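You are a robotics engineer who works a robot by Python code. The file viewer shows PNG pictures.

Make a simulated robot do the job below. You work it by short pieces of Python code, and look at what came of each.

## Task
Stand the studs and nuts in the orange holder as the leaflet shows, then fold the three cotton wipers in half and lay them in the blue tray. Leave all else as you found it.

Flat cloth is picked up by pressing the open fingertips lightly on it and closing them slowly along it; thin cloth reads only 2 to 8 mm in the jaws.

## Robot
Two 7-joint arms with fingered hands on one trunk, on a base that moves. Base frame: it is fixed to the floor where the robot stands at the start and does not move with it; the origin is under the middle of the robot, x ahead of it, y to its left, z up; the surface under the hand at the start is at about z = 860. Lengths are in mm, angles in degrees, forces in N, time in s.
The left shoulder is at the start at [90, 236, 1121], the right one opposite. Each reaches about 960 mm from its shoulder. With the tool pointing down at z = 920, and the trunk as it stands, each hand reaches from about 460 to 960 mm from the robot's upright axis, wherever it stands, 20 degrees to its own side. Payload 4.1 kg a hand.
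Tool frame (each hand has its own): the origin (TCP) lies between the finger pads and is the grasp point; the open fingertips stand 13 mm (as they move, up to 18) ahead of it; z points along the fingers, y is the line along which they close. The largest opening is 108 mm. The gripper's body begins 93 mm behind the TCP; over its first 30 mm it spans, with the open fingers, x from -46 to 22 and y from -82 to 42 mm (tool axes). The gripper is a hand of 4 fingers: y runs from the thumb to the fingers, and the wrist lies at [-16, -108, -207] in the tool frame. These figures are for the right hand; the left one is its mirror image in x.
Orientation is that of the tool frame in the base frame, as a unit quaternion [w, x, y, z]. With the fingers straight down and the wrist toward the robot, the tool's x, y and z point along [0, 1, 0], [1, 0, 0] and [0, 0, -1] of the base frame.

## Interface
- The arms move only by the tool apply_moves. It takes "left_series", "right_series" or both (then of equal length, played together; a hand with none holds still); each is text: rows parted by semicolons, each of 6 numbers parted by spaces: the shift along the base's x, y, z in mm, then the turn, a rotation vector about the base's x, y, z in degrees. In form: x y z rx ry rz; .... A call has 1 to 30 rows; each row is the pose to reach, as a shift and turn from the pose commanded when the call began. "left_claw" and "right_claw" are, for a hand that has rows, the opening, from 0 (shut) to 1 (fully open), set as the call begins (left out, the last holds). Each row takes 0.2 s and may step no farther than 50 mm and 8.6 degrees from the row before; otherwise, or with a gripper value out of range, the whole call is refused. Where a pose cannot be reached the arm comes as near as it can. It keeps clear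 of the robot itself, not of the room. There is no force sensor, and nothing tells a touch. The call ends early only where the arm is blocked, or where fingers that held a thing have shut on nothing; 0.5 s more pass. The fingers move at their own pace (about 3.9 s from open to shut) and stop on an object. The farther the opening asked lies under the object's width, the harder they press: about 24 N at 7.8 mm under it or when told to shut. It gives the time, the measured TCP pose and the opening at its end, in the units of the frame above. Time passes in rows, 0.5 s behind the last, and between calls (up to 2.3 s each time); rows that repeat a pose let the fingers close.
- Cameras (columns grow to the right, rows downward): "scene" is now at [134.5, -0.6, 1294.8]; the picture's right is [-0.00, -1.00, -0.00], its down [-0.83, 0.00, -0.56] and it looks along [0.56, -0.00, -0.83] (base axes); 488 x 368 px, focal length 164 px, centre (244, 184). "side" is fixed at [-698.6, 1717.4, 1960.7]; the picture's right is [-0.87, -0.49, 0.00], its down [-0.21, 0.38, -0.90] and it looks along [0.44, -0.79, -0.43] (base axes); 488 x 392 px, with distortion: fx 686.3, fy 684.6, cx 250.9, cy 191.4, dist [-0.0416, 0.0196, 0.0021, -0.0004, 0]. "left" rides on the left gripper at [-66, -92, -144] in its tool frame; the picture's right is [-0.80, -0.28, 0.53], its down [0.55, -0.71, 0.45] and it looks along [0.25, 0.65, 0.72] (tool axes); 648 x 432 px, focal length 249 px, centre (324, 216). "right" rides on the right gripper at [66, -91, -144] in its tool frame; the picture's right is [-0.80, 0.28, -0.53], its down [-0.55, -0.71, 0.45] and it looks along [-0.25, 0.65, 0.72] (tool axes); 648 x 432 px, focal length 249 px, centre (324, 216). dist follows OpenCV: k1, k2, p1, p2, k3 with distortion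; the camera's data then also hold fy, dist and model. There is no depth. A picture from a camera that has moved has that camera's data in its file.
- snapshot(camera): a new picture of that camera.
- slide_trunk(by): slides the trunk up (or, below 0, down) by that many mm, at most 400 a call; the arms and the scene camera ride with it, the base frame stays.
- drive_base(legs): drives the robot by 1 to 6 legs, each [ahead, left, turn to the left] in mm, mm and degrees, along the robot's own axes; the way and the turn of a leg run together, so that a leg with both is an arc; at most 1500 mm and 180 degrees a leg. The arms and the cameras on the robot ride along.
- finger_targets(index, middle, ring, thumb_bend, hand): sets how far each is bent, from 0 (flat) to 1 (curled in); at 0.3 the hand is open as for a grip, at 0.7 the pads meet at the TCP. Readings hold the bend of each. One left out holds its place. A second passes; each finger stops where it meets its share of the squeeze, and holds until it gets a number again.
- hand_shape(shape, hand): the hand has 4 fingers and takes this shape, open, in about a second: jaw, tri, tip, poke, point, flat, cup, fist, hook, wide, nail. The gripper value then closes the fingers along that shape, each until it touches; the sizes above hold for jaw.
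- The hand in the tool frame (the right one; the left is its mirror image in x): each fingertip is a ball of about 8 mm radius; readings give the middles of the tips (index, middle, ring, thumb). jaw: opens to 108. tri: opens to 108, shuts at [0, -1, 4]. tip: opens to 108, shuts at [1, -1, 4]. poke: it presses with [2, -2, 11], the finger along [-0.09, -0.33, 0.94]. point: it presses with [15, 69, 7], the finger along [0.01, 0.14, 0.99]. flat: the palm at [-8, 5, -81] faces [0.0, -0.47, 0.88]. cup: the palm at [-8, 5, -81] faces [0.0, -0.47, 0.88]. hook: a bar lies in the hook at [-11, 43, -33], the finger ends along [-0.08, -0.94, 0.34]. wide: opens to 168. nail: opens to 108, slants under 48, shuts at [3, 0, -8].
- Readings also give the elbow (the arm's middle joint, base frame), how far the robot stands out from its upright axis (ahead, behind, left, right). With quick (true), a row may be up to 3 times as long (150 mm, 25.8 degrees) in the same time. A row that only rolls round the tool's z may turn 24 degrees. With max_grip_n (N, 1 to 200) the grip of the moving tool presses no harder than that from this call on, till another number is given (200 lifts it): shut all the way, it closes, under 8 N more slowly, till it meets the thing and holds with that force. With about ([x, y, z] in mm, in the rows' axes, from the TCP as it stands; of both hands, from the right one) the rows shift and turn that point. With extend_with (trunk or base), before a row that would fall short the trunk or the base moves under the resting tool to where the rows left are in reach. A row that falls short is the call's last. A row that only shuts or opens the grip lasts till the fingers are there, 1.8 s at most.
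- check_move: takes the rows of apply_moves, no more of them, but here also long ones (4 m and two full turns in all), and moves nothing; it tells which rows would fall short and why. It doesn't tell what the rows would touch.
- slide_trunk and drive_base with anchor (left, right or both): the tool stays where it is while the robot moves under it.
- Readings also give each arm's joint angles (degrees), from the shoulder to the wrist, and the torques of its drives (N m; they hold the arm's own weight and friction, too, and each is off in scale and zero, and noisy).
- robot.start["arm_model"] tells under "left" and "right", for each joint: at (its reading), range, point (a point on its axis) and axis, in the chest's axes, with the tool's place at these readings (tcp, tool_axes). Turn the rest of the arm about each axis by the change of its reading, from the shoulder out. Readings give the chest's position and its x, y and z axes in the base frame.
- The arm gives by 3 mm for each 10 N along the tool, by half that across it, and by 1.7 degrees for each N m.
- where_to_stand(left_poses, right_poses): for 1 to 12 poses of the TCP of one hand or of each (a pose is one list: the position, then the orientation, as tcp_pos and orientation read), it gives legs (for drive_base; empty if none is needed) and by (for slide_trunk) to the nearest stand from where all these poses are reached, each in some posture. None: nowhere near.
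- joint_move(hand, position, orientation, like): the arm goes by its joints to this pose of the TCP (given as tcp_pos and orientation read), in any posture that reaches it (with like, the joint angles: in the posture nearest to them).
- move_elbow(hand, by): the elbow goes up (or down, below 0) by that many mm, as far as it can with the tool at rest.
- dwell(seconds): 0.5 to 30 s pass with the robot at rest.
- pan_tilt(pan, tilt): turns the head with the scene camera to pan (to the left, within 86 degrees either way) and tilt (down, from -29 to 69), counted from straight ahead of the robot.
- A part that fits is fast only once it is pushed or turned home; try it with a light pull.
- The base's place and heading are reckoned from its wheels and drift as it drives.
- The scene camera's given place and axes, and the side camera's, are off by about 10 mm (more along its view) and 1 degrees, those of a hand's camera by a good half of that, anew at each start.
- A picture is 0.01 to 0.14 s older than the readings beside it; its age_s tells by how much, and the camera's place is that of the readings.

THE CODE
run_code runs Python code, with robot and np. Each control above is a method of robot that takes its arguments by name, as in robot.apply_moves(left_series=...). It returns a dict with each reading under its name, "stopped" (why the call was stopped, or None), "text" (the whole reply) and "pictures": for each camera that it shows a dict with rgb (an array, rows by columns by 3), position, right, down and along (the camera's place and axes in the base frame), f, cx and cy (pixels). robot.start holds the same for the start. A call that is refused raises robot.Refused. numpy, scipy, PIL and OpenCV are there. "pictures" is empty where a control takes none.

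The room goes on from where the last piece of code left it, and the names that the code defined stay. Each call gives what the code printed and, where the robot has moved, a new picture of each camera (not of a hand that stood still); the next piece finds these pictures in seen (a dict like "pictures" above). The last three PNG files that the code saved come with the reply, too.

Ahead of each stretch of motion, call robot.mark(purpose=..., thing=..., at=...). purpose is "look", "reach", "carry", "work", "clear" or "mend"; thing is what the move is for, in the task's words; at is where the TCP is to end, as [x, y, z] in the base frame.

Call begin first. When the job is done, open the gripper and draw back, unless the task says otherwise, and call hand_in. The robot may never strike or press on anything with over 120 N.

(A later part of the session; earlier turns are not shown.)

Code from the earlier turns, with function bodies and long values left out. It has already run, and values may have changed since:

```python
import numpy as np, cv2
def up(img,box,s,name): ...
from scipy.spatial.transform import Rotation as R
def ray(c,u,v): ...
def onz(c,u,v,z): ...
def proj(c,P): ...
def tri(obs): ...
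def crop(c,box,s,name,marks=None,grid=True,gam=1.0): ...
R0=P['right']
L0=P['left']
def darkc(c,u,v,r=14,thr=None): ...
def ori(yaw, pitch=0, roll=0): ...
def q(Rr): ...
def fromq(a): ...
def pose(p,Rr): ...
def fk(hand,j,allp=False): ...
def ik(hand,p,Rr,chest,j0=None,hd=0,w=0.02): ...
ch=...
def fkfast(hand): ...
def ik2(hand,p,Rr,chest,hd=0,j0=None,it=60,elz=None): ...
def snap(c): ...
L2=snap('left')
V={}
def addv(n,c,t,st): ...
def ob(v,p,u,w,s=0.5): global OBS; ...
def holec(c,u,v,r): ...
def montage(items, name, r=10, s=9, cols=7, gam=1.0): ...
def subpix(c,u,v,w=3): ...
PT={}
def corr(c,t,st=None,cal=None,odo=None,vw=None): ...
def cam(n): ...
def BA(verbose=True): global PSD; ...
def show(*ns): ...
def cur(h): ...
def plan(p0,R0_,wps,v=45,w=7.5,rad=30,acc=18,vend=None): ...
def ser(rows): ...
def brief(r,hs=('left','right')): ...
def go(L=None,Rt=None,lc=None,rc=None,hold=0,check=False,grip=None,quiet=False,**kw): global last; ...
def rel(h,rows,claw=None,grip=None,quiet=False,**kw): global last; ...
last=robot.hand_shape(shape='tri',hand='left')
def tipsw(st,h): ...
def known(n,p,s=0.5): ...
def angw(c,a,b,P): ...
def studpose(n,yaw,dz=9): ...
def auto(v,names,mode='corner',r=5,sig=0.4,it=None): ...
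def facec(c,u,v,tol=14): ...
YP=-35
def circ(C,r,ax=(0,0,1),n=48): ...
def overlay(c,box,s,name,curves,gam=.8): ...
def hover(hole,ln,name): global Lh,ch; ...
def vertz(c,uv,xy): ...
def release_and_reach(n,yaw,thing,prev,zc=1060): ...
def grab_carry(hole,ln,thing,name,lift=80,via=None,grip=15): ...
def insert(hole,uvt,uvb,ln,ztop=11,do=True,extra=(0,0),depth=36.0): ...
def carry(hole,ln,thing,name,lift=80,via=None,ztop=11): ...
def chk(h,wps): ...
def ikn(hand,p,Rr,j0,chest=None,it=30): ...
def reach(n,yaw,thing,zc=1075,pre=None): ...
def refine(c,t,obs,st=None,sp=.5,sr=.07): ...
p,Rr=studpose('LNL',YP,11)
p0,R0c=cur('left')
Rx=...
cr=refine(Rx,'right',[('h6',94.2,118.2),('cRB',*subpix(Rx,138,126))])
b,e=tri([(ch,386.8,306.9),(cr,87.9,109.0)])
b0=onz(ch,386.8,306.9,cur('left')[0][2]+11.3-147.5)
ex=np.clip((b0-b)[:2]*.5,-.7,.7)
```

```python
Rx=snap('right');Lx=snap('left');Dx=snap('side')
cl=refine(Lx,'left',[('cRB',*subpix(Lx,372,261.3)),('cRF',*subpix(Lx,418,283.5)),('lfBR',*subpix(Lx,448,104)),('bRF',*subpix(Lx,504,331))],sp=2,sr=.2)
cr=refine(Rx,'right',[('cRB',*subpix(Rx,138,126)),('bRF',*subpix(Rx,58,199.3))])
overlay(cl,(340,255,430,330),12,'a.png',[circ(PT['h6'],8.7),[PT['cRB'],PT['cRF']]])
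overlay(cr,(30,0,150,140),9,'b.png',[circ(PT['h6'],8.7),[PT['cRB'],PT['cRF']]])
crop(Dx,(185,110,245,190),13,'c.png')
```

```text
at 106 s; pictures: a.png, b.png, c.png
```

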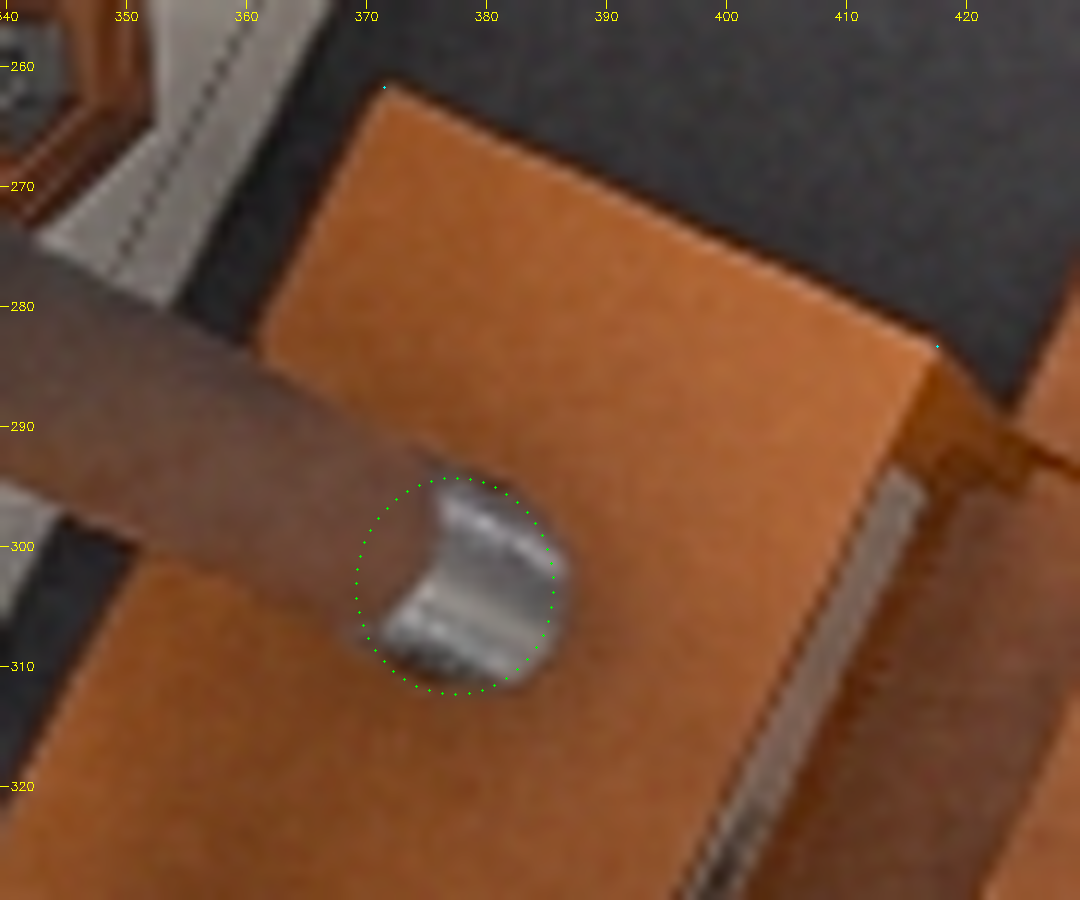

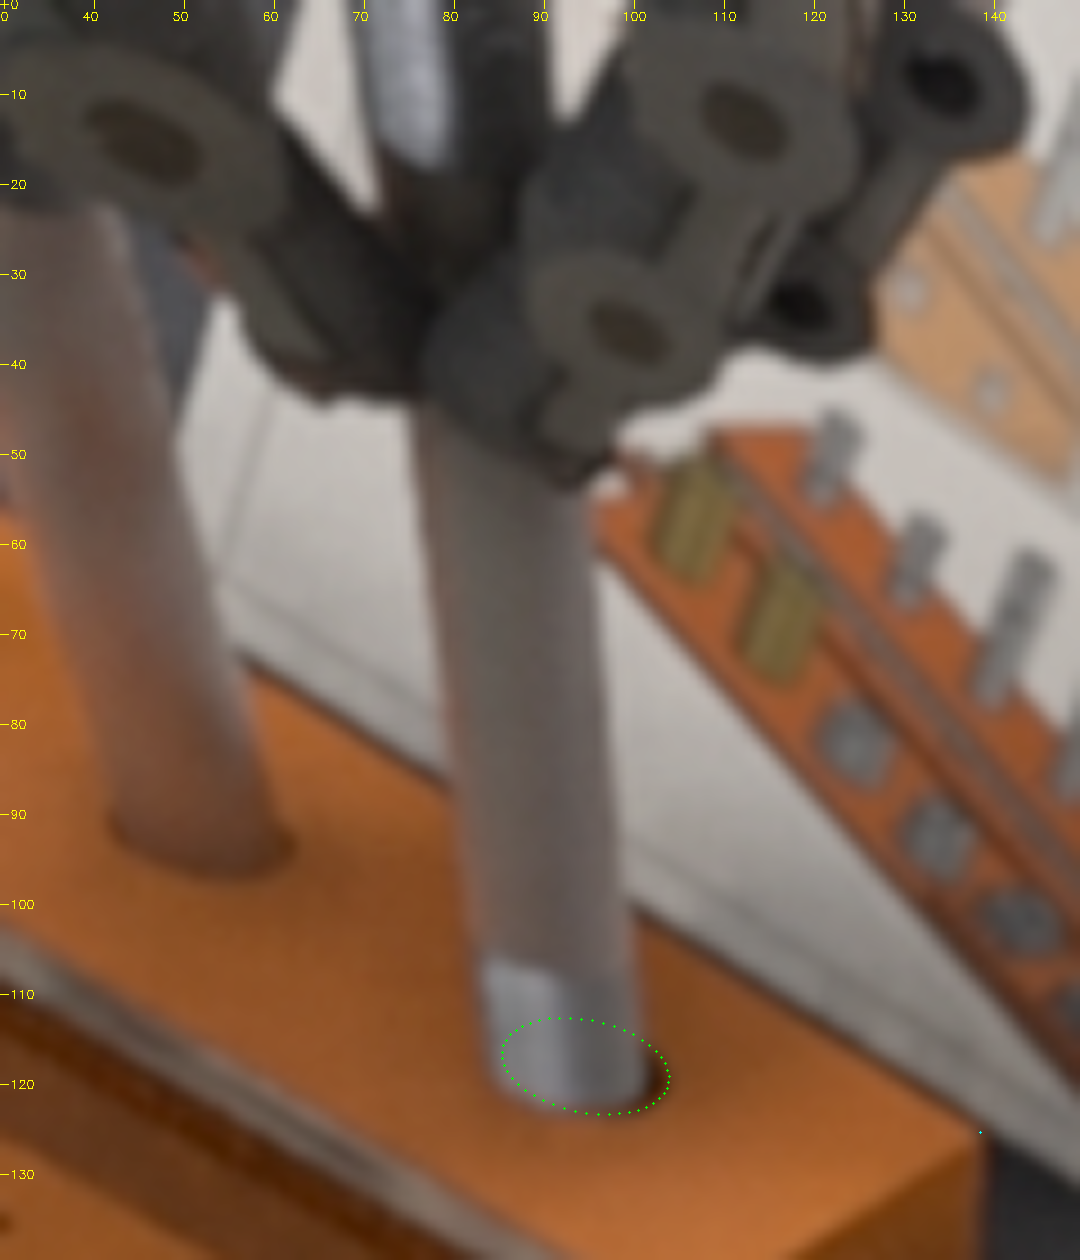

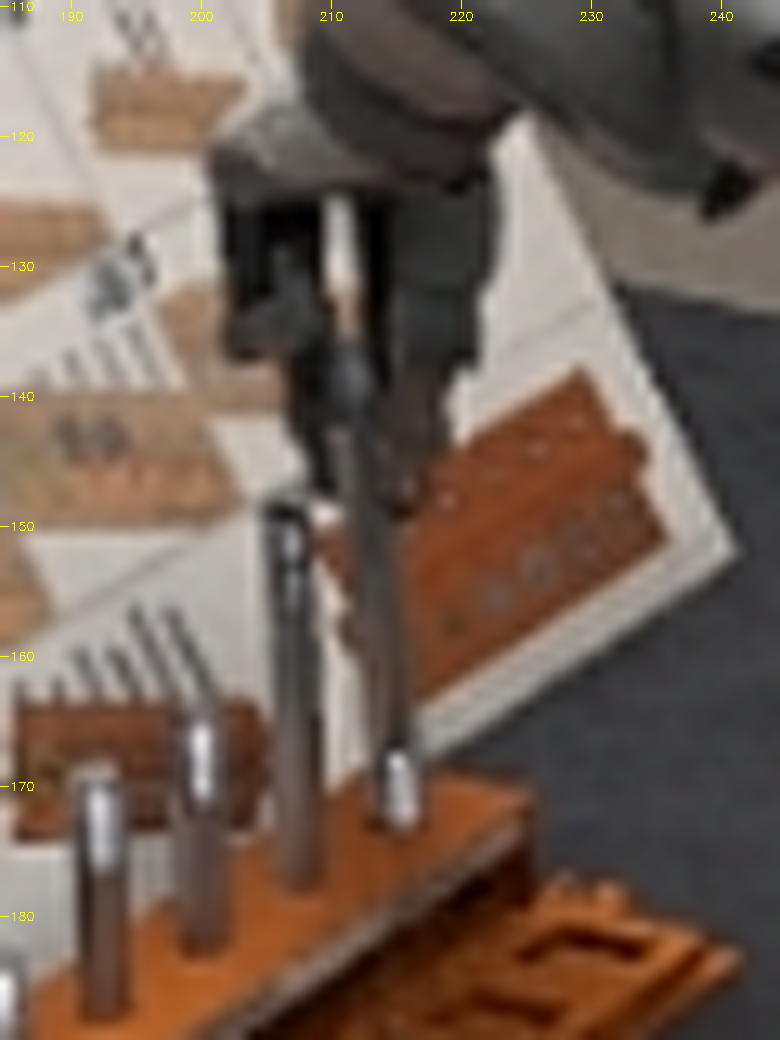

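```python
def axis2(c1,a1,b1,c2,a2,b2):
    n1=np.cross(ray(c1,*a1),ray(c1,*b1));n2=np.cross(ray(c2,*a2),ray(c2,*b2));d=np.cross(n1,n2);d/=np.linalg.norm(d);return d*np.sign(d[2])
print(np.degrees(axis2(cl,(334.5,280.7),(379.3,303),cr,(91.7,117.7),(79.8,5))),tri([(cl,379.3,302.5),(cr,92.5,117.7)]))
robot.mark(purpose='mend',thing='long stud',at=[585,-254,1017])
rel('left',[[0,0,4],[0,0,8],[0,0,11.5]])
Rx=snap('right');Lx=snap('left')
c0=corr(Lx,'left')
def refauto(c,t,names,st=None,sp=1,sr=.1):
    c0=corr(c,t,st=st);obs=[]
    for n in names:
        uv=proj(c0,PT[n])[0]
        if 6<uv[0]<c['rgb'].shape[1]-6 and 6<uv[1]<c['rgb'].shape[0]-6:
            g=cv2.cvtColor(c['rgb'],cv2.COLOR_RGB2GRAY).astype(np.float32)
            u=cv2.cornerSubPix(g,np.array([[uv]],np.float32),(5,5),(-1,-1),(3,30,0.01))[0,0];u=subpix(c,*u);obs.append((n,*u))
    cc=refine(c,t,obs,st=st,sp=sp,sr=sr)
    print([(o[0],(proj(c0,PT[o[0]])[0]-o[1:]).round(1),(proj(cc,PT[o[0]])[0]-o[1:]).round(1)) for o in obs]);return cc
cl=refauto(Lx,'left',['cRB','cRF','bRF','lfBR','tRB']);cr=refauto(Rx,'right',['cRB','bRF','tRB','tRF'])
overlay(cl,(320,255,430,330),12,'a.png',[circ(PT['h6'],8.7),[PT['cRB'],PT['cRF']]])
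overlay(cr,(30,0,150,140),9,'b.png',[circ(PT['h6'],8.7),[PT['cRB'],PT['cRF']]])
```

```text
[ 5.32  1.58 57.03] (array([ 582.34, -255.28,  907.57]), [array([0.3, 0.3]), array([ 0.3, -0.1])])
t 106.7 stopped None
left [584.4, -254.3, 1017.2] rot [ -0.3  -1.  -35.1] w 5.6 tips [[-9.3, 1.8, 2.4], [8.1, 12.5, 5.0], [27.6, -4.0, -71.3], [-0.6, -11.8, 3.8]] elbow [299.0, 85.0, 1333.0] j [119.2, 37.6, -111.3, 97.6, 86.8, -33.1, 57.3]
[('cRB', array([-0.6, -0. ]), array([-0. ,  0.1])), ('cRF', array([-1. , -0.5]), array([-0.2, -0.3])), ('bRF', array([-0.4, -0.6]), array([ 0.9, -0.1])), ('lfBR', array([-0.7,  1.1]), array([0.1, 0.5])), ('tRB', array([-1., -0.]), array([-0.2,  0.1]))]
[('cRB', array([-0.7,  1.4]), array([-0.7,  1.1])), ('bRF', array([0.4, 0. ]), array([ 0.1, -0.1])), ('tRB', array([0.1, 0.2]), array([ 0.1, -0. ])), ('tRF', array([0.1, 0.1]), array([ 0. , -0.1]))]
at 107 s; pictures: scene, left, side, a.png, b.png
```

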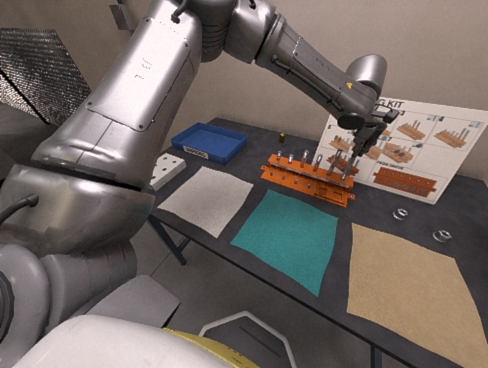

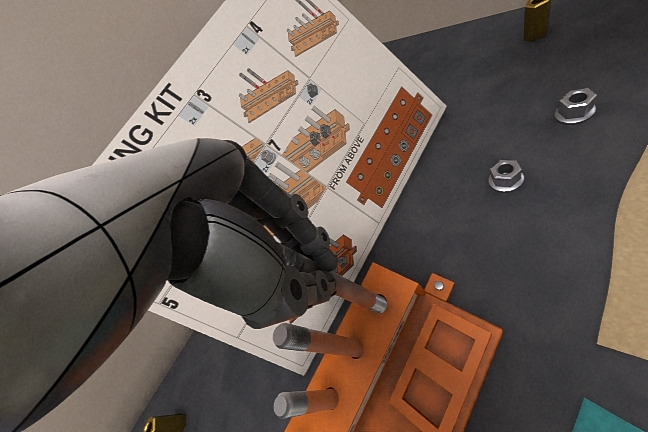

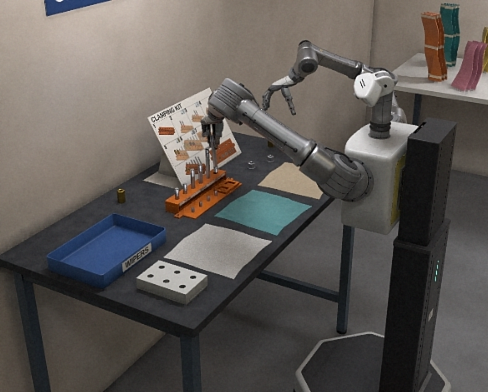

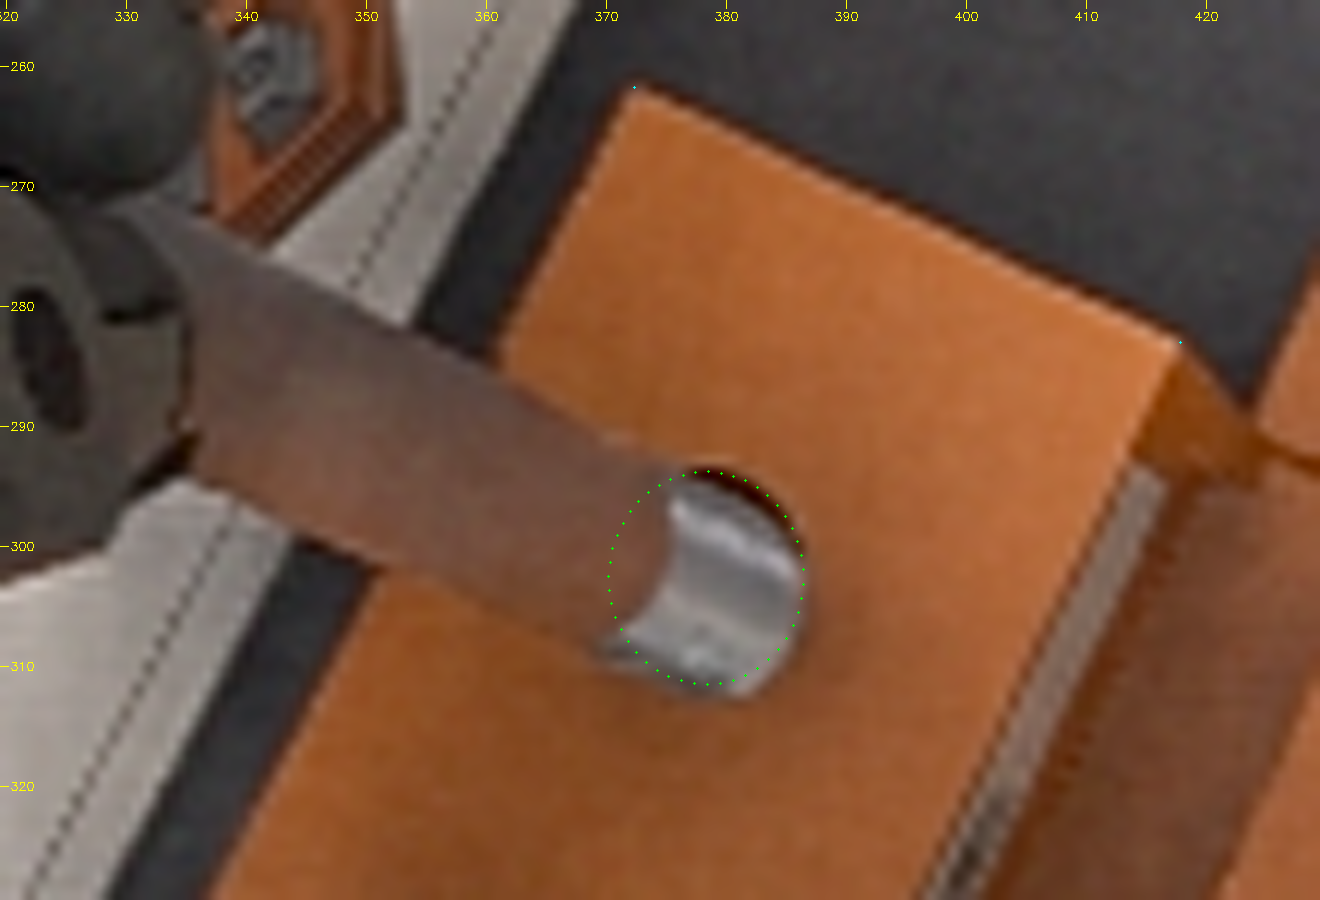

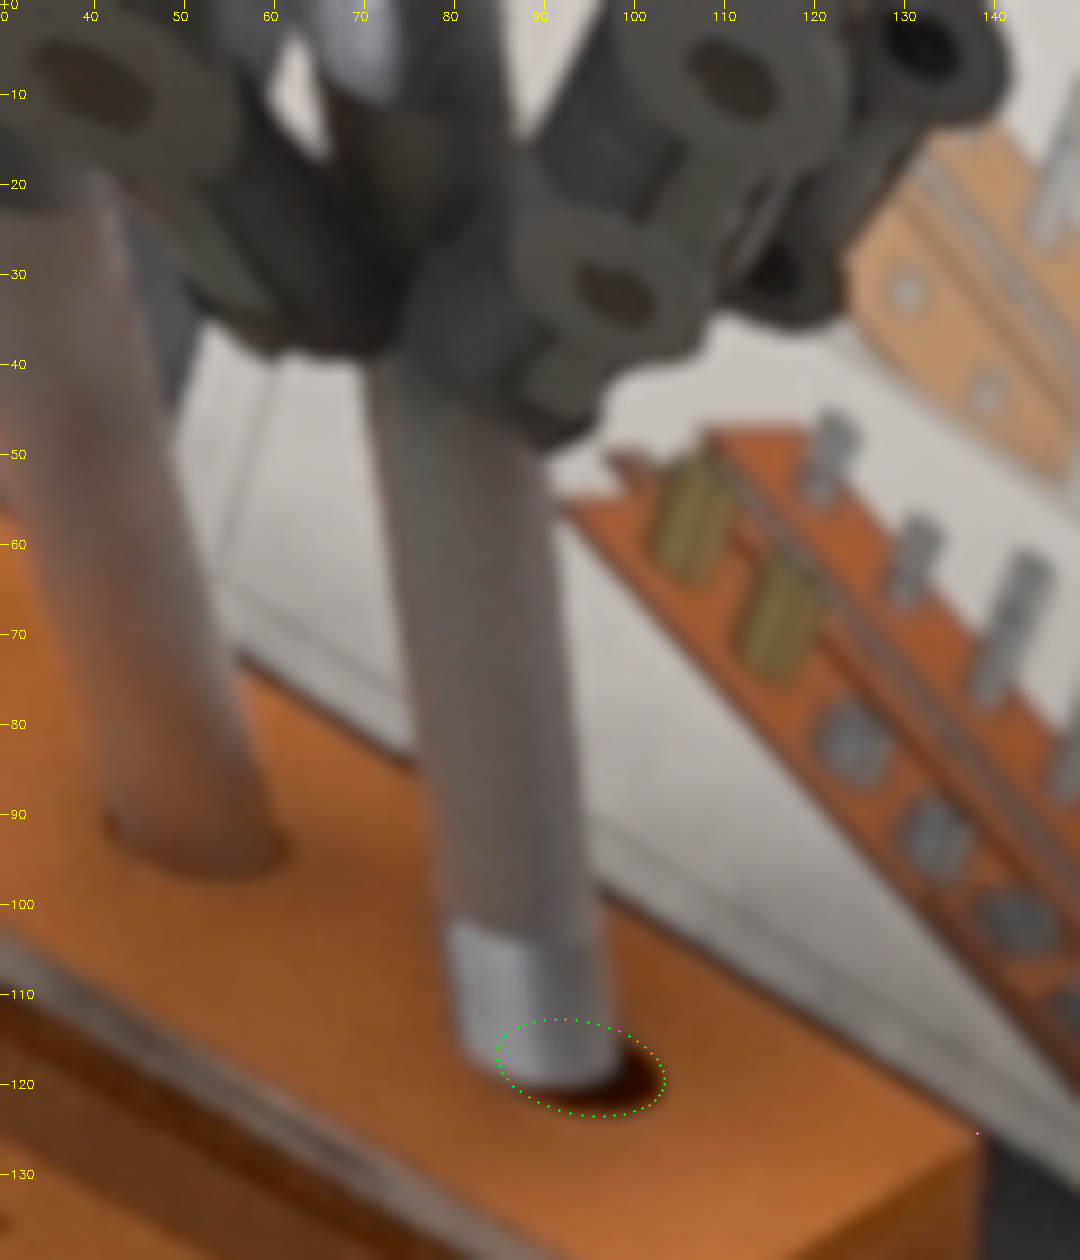

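```python
ax=axis2(cl,(337,283.6),(378.6,304.1),cr,(89.5,115.7),(75.2,10));b,e=tri([(cl,378.6,304.0),(cr,89.5,115.7)]);print(np.degrees(ax),b,e)
p,Rr=cur('left');rv=np.cross(ax,[0,0,1.]);Q=R.from_rotvec(rv);b2=p+Q.apply(b-p);d=PT['h6']+[0,0,5]-b2;print(d,np.degrees(rv))
rel('left',[list(d*f)+list(np.degrees(rv)*f) for f in (.3,.7,1)])
Rx=snap('right');Lx=snap('left')
cl=refauto(Lx,'left',['cRB','cRF','bRF','lfBR','tRB']);cr=refauto(Rx,'right',['cRB','bRF','tRB','tRF'])
h=PT['h6']+[0,0,5]
overlay(cl,(320,245,430,330),12,'a.png',[circ(PT['h6'],8.7),circ(h,8),circ(h+[0,0,60],8)])
overlay(cr,(30,0,150,140),9,'b.png',[circ(PT['h6'],8.7),circ(h,8),circ(h+[0,0,60],8)])
```

```text
[ 3.91  1.29 57.15] [ 582.2  -252.65  909.03] [array([0.3, 0.3]), array([ 0.3, -0.1])]
[-3.33 -3.47 -0.98] [ 1.29 -3.91  0.  ]
t 107.8 stopped None
left [580.6, -258.3, 1016.2] rot [  2.1  -4.5 -35.1] w 5.9 tips [[-7.6, 1.0, 2.5], [8.5, 11.7, 4.6], [27.6, -4.0, -71.3], [-0.3, -12.9, 3.2]] elbow [297.0, 85.0, 1336.0] j [119.8, 37.7, -112.9, 100.8, 75.7, -33.1, 66.6]
[('cRB', array([ 4.9, -0.6]), array([ 5.3, -0.4])), ('cRF', array([-1.2, -0.5]), array([-0.5, -0.2])), ('bRF', array([-0.7, -0.5]), array([0.4, 0.1])), ('lfBR', array([-0.7,  0.9]), array([-0.1,  0.4])), ('tRB', array([-1.1, -0.1]), array([-0.4,  0.1]))]
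[('cRB', array([1.4, 2.8]), array([0.8, 2.4])), ('bRF', array([0.3, 0.2]), array([-0.2, -0.1])), ('tRB', array([0.4, 0.3]), array([-0.2, -0.1])), ('tRF', array([0.6, 0.2]), array([ 0.1, -0.1]))]
at 108 s; pictures: scene, left, side, a.png, b.png
```

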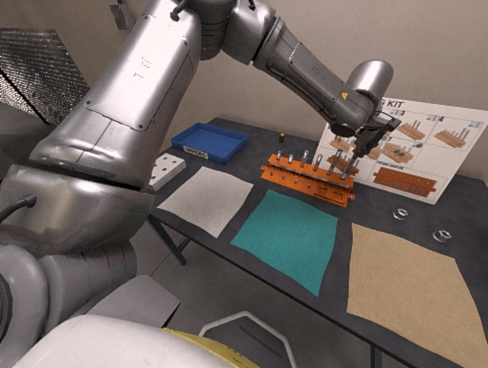

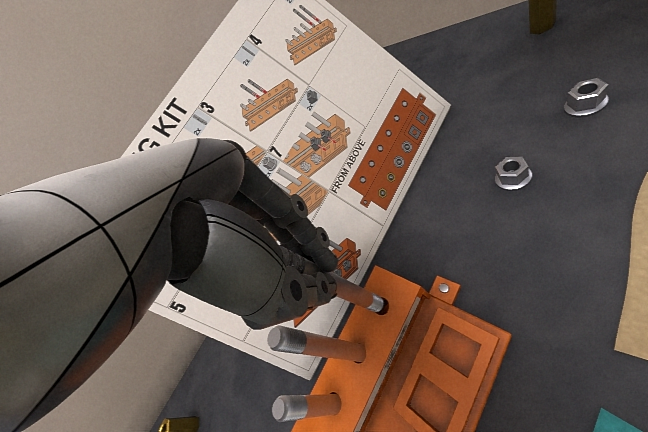

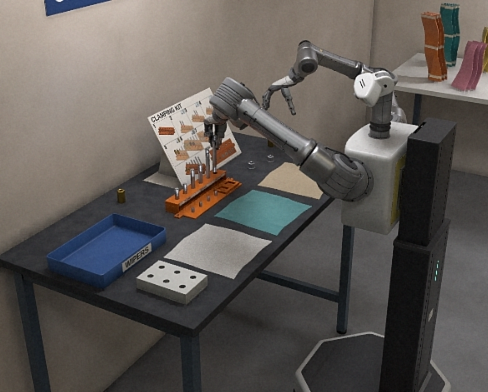

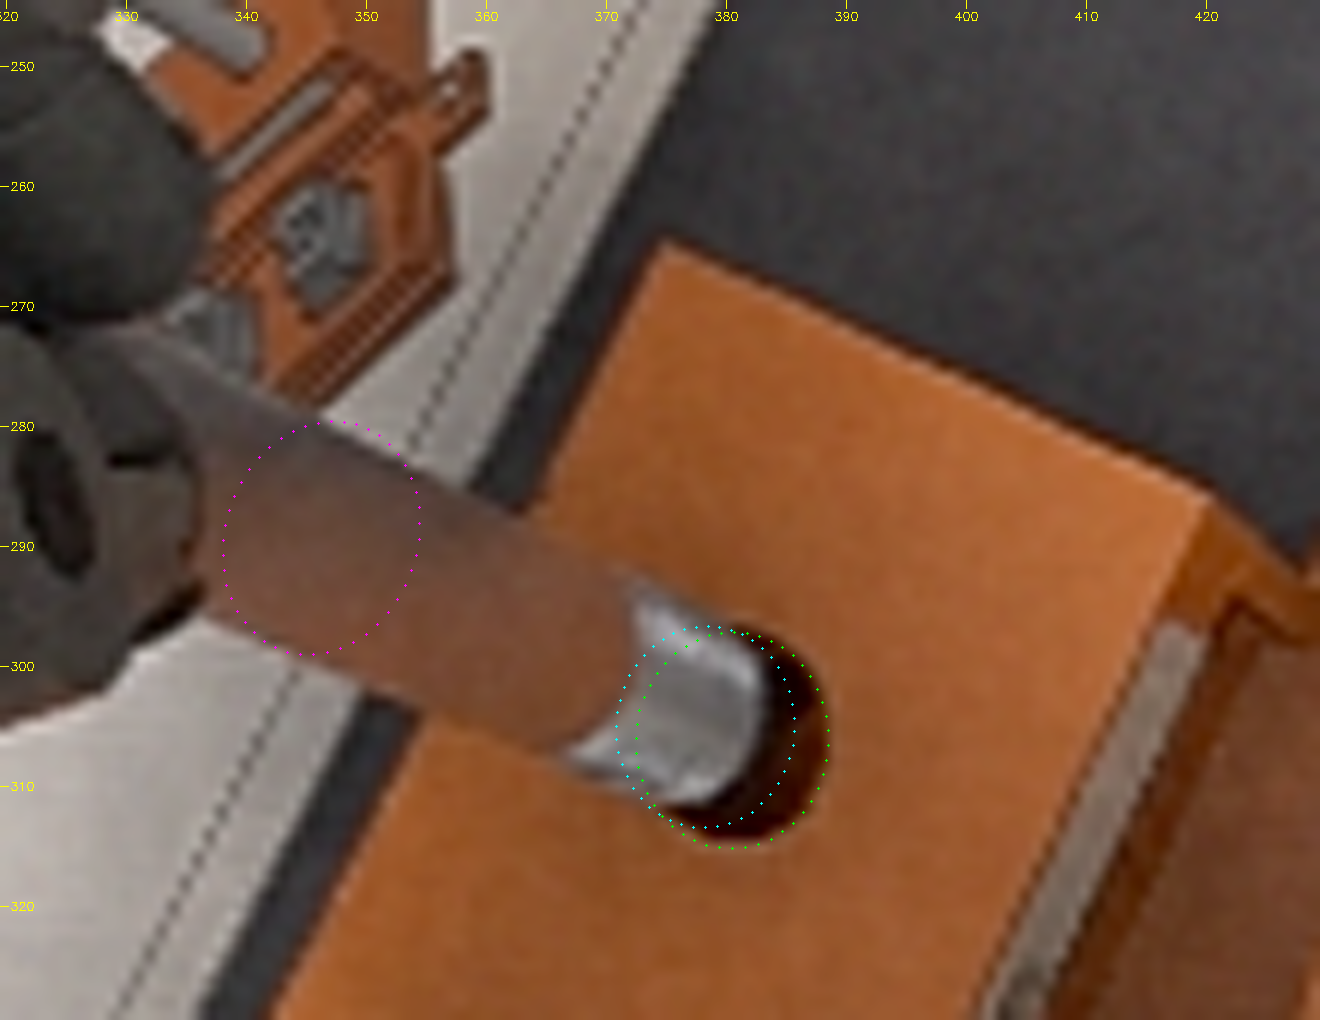

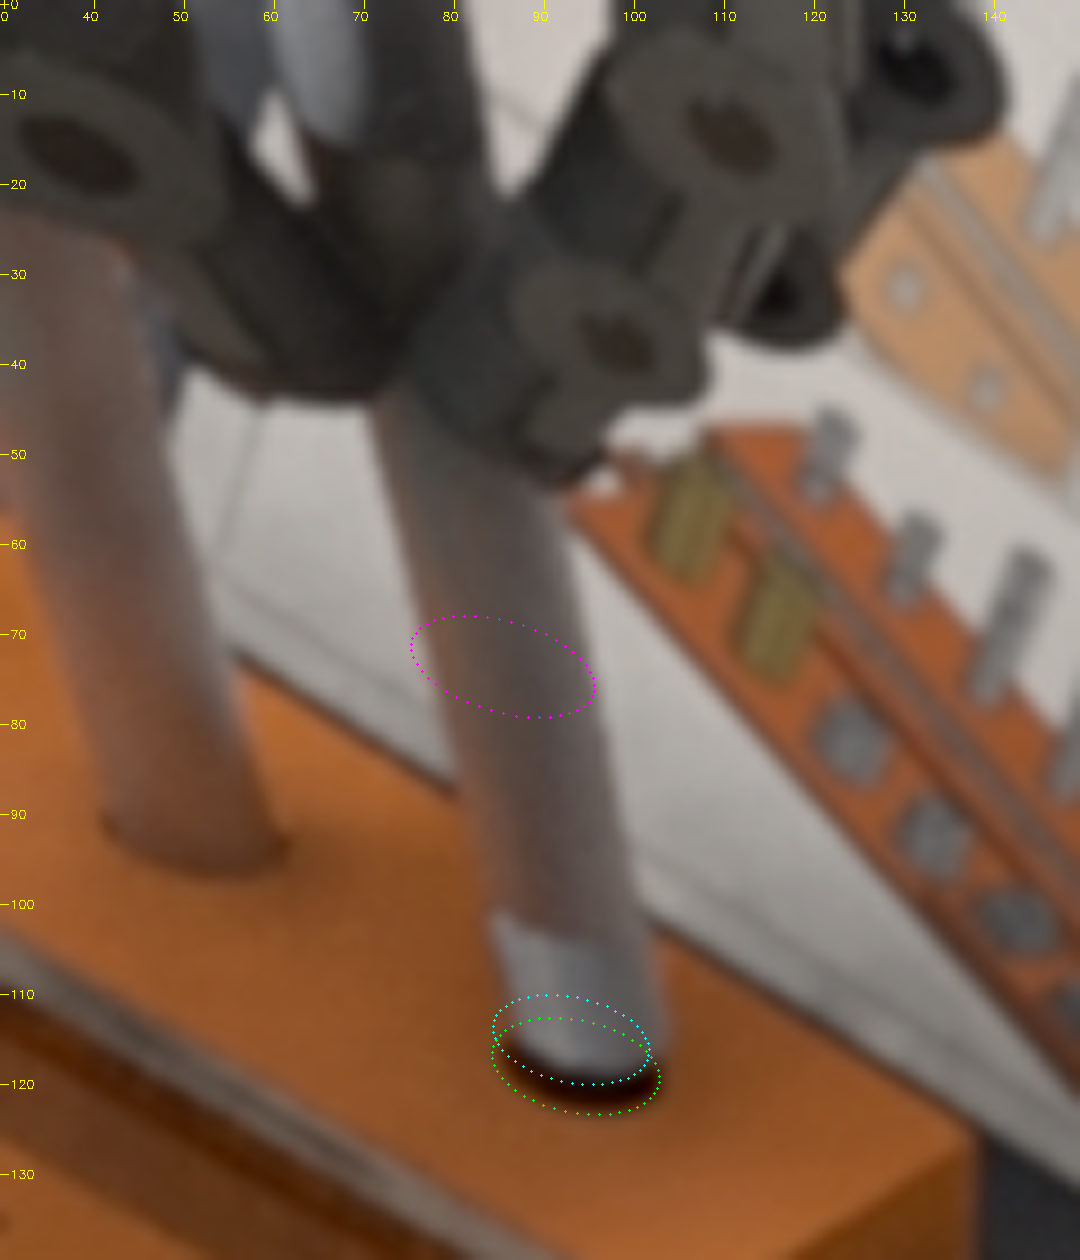

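```python
b,e=tri([(cl,375.7,303.0),(cr,95.6,114.6)]);hh,e2=tri([(cl,380.5,305.5),(cr,93.6,117.9)]);print(b,e,hh,e2)
d=(hh-b)[:2];print(d)
rel('left',[[d[0]*.7,d[1]*.7,0],[d[0],d[1],-1],[d[0],d[1],-3],[d[0],d[1],-6],[d[0],d[1],-10]])
print(last['left_joint torques'])
Rx=snap('right');Lx=snap('left')
overlay(corr(Lx,'left'),(320,245,430,330),12,'a.png',[circ(PT['h6'],8.7)])
overlay(cr,(30,0,150,140),9,'b.png',[circ(PT['h6'],8.7)]);crop(Rx,(30,0,150,140),9,'b.png',gam=.8)
```

```text
[ 589.71 -253.97  907.23] [array([0.2, 0.2]), array([ 0.2, -0.1])] [ 585.83 -254.24  904.03] [array([0.1, 0.1]), array([ 0.1, -0. ])]
[-3.88 -0.27]
t 109.3 stopped None
left [576.6, -258.1, 1005.8] rot [  2.4  -4.7 -35. ] w 6.2 tips [[-7.2, 2.3, 2.0], [7.6, 11.9, 5.6], [27.6, -4.0, -71.3], [-0.3, -12.9, 3.2]] elbow [300.0, 87.0, 1331.0] j [118.8, 37.7, -113.0, 102.0, 72.1, -33.6, 69.5]
[36.4, 7.08, 5.77, -3.86, -1.26, 0.51, -0.01]
at 109 s; pictures: scene, left, side, a.png, b.png
```

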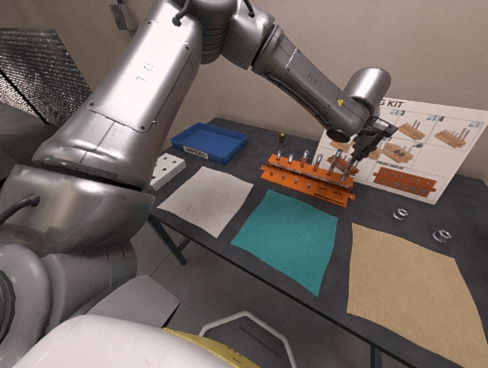

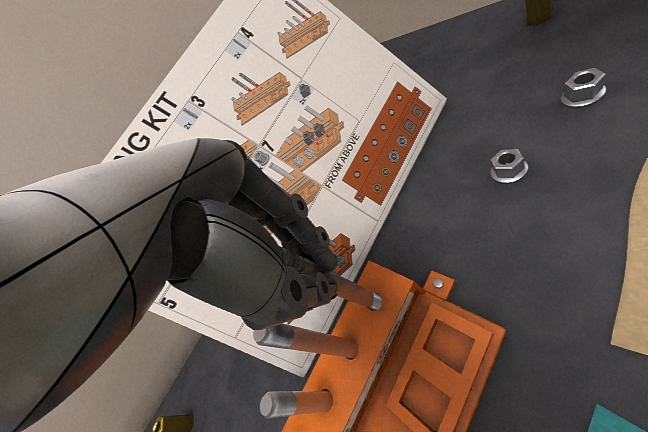

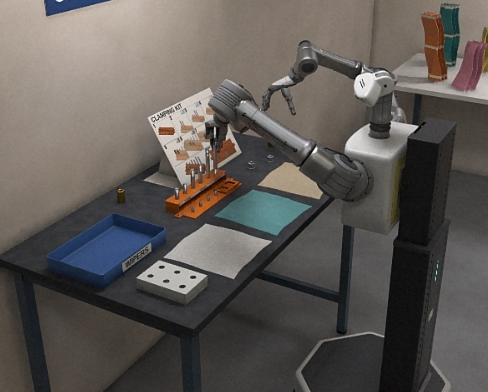

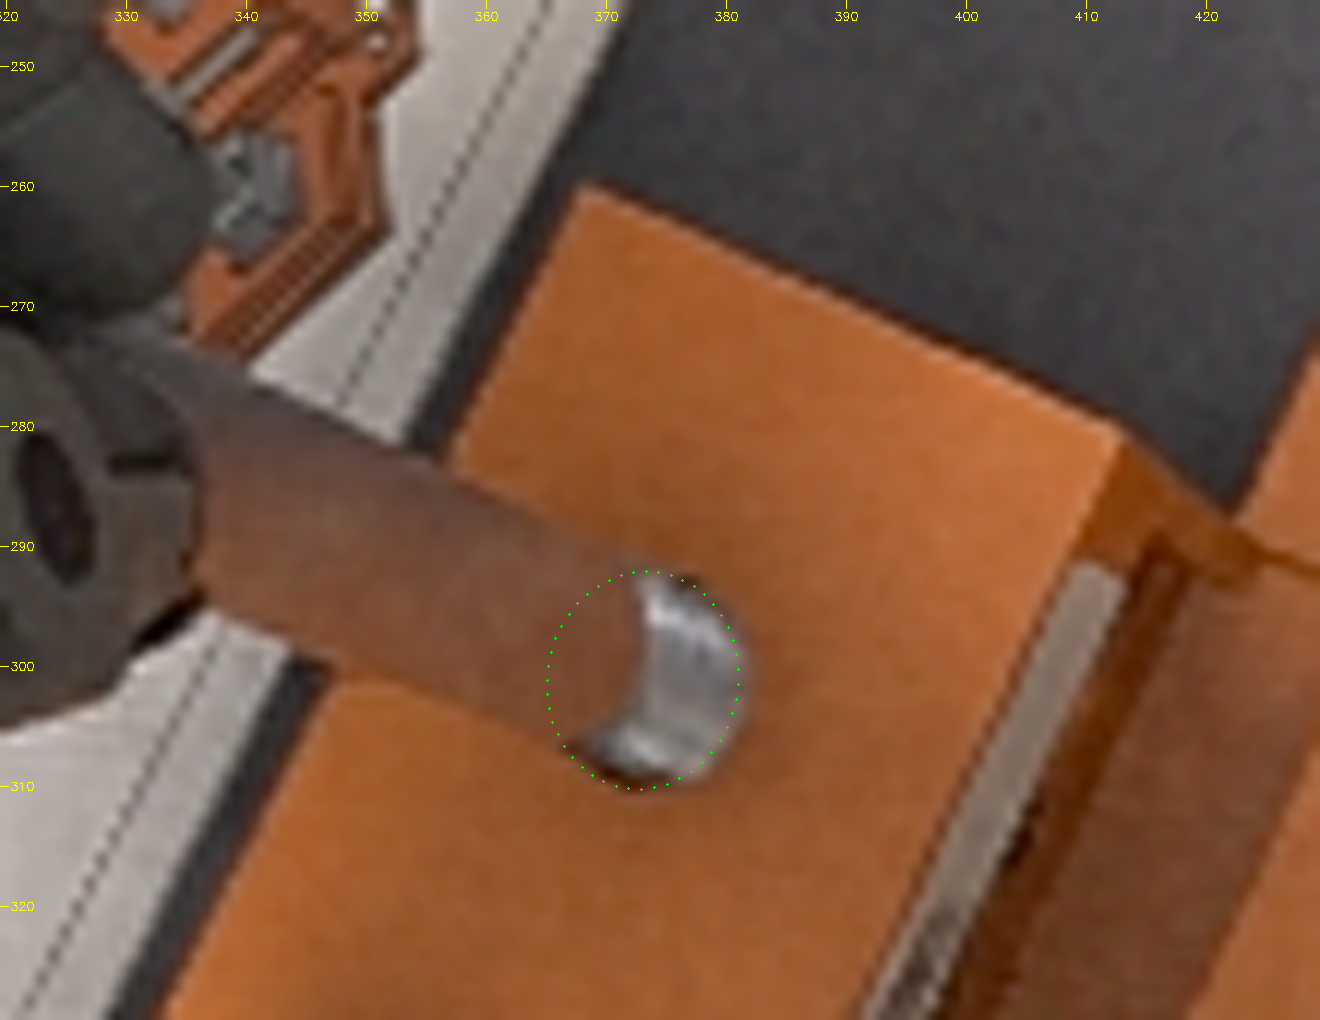

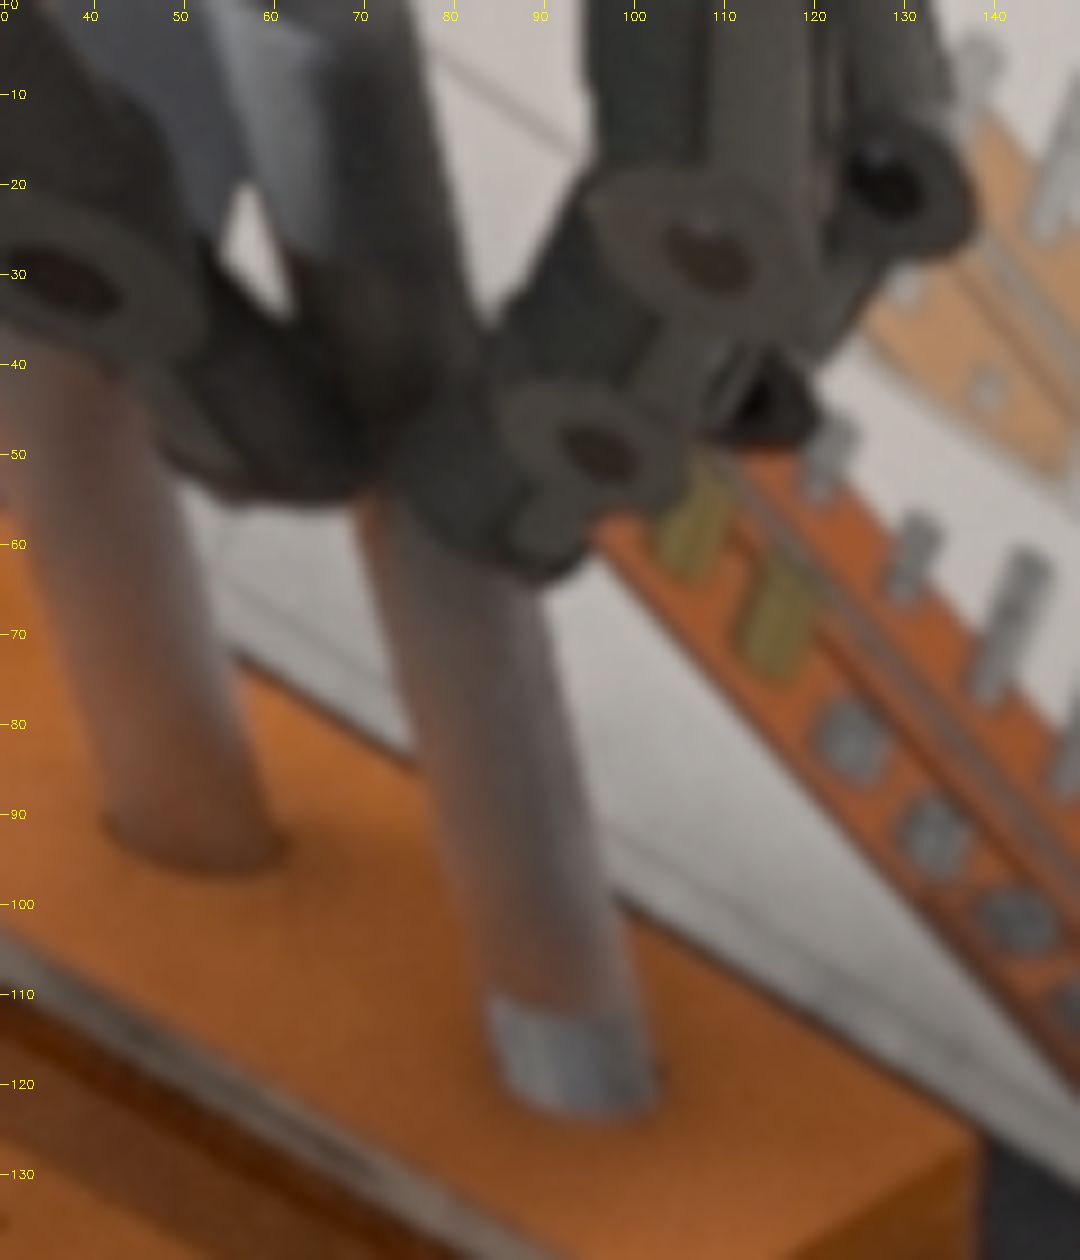

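```python
robot.mark(purpose='carry',thing='long stud',at=[580,-258,978])
rel('left',[[1.8,0,-2],[3.3,0,-6],[3.6,0,-13],[3.6,0,-20],[3.6,0,-25],[3.6,0,-28]])
print(last['left_joint torques'])
Rx=snap('right');crop(Rx,(0,0,150,140),8,'b.png',gam=.8)
Dx=snap('side');crop(Dx,(165,110,245,210),11,'c.png')
```

```text
t 111.0 stopped None
left [580.6, -258.6, 978.0] rot [  2.4  -4.7 -35. ] w 7.1 tips [[-7.2, 2.3, 2.0], [7.2, 11.9, 3.9], [27.6, -4.0, -71.3], [0.1, -14.5, 3.2]] elbow [310.0, 85.0, 1313.0] j [116.1, 36.7, -113.9, 101.4, 67.1, -32.7, 72.8]
[36.57, 7.77, 5.37, -3.4, -1.34, 0.42, -0.15]
at 111 s; pictures: scene, left, side, b.png, c.png
```

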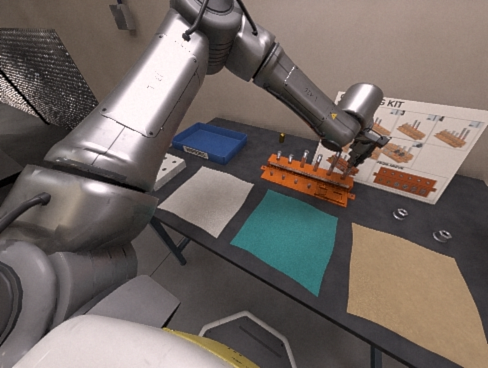

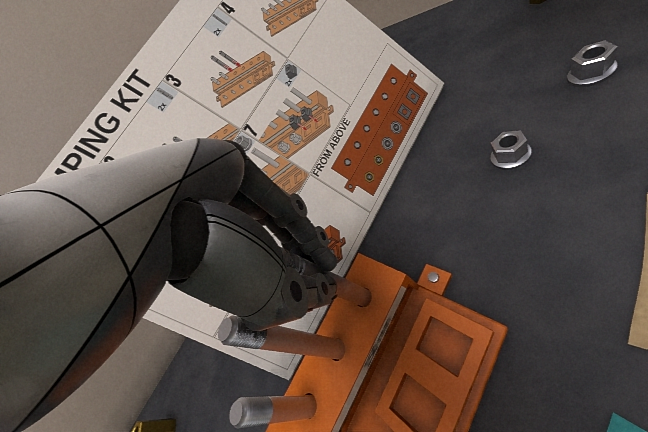

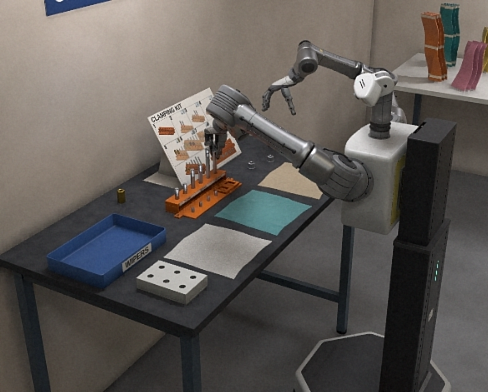

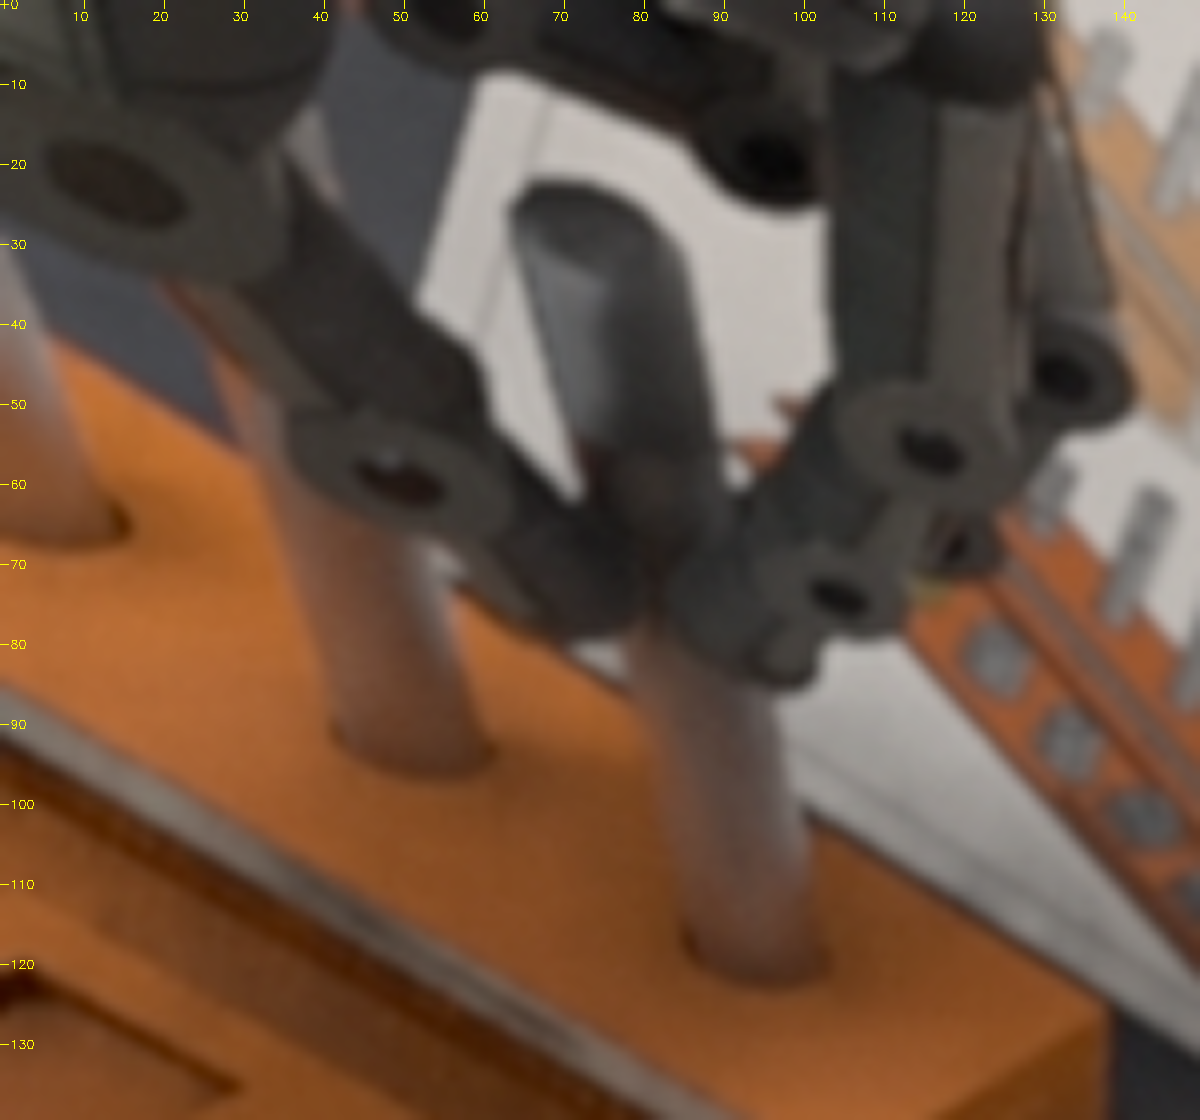

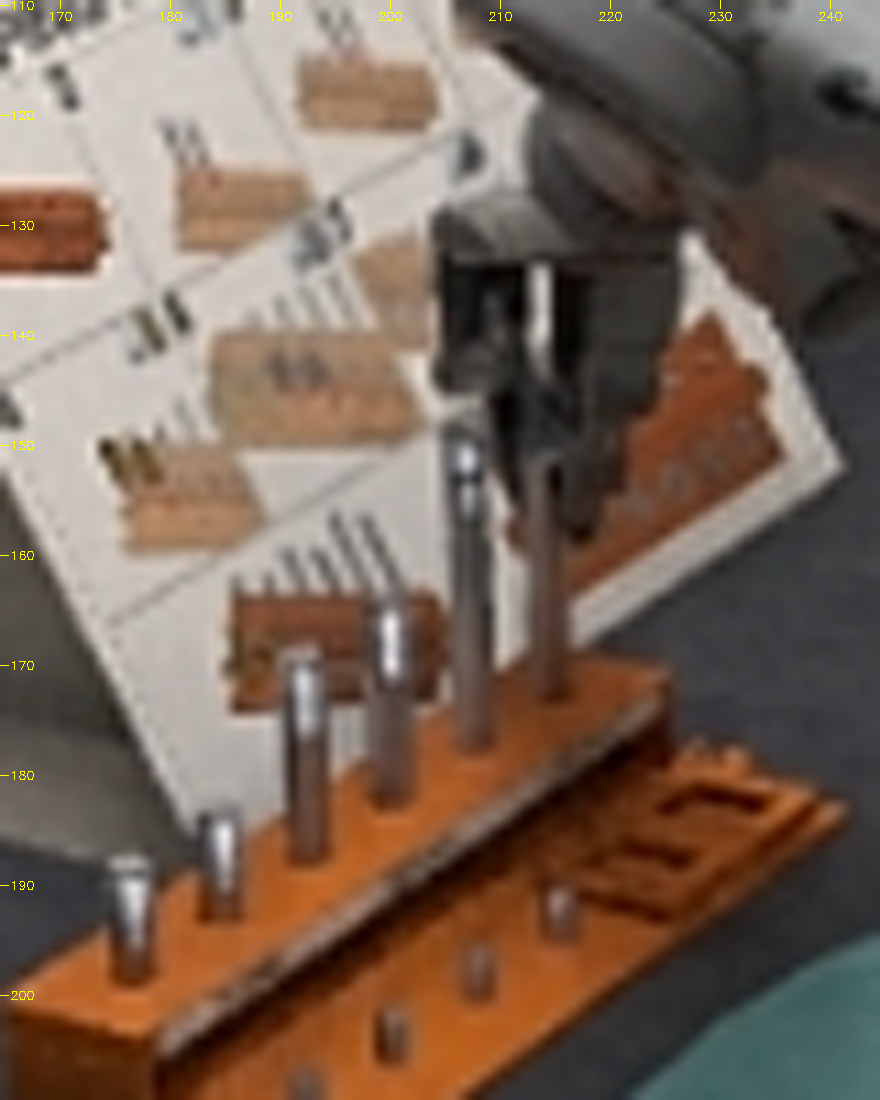

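```python
it=[('L0',L0,465,124),('L2',L2,342,158),('Lh3',V['Lh3'][0],212,324),('Lh4',V['Lh4'][0],194,357),('Lh5',V['Lh5'][0],198,388),('R0',R0,69,42)]
montage(it,'a.png',r=22,s=10,cols=3,gam=.6)
```

```text
at 111 s; pictures: a.png
```

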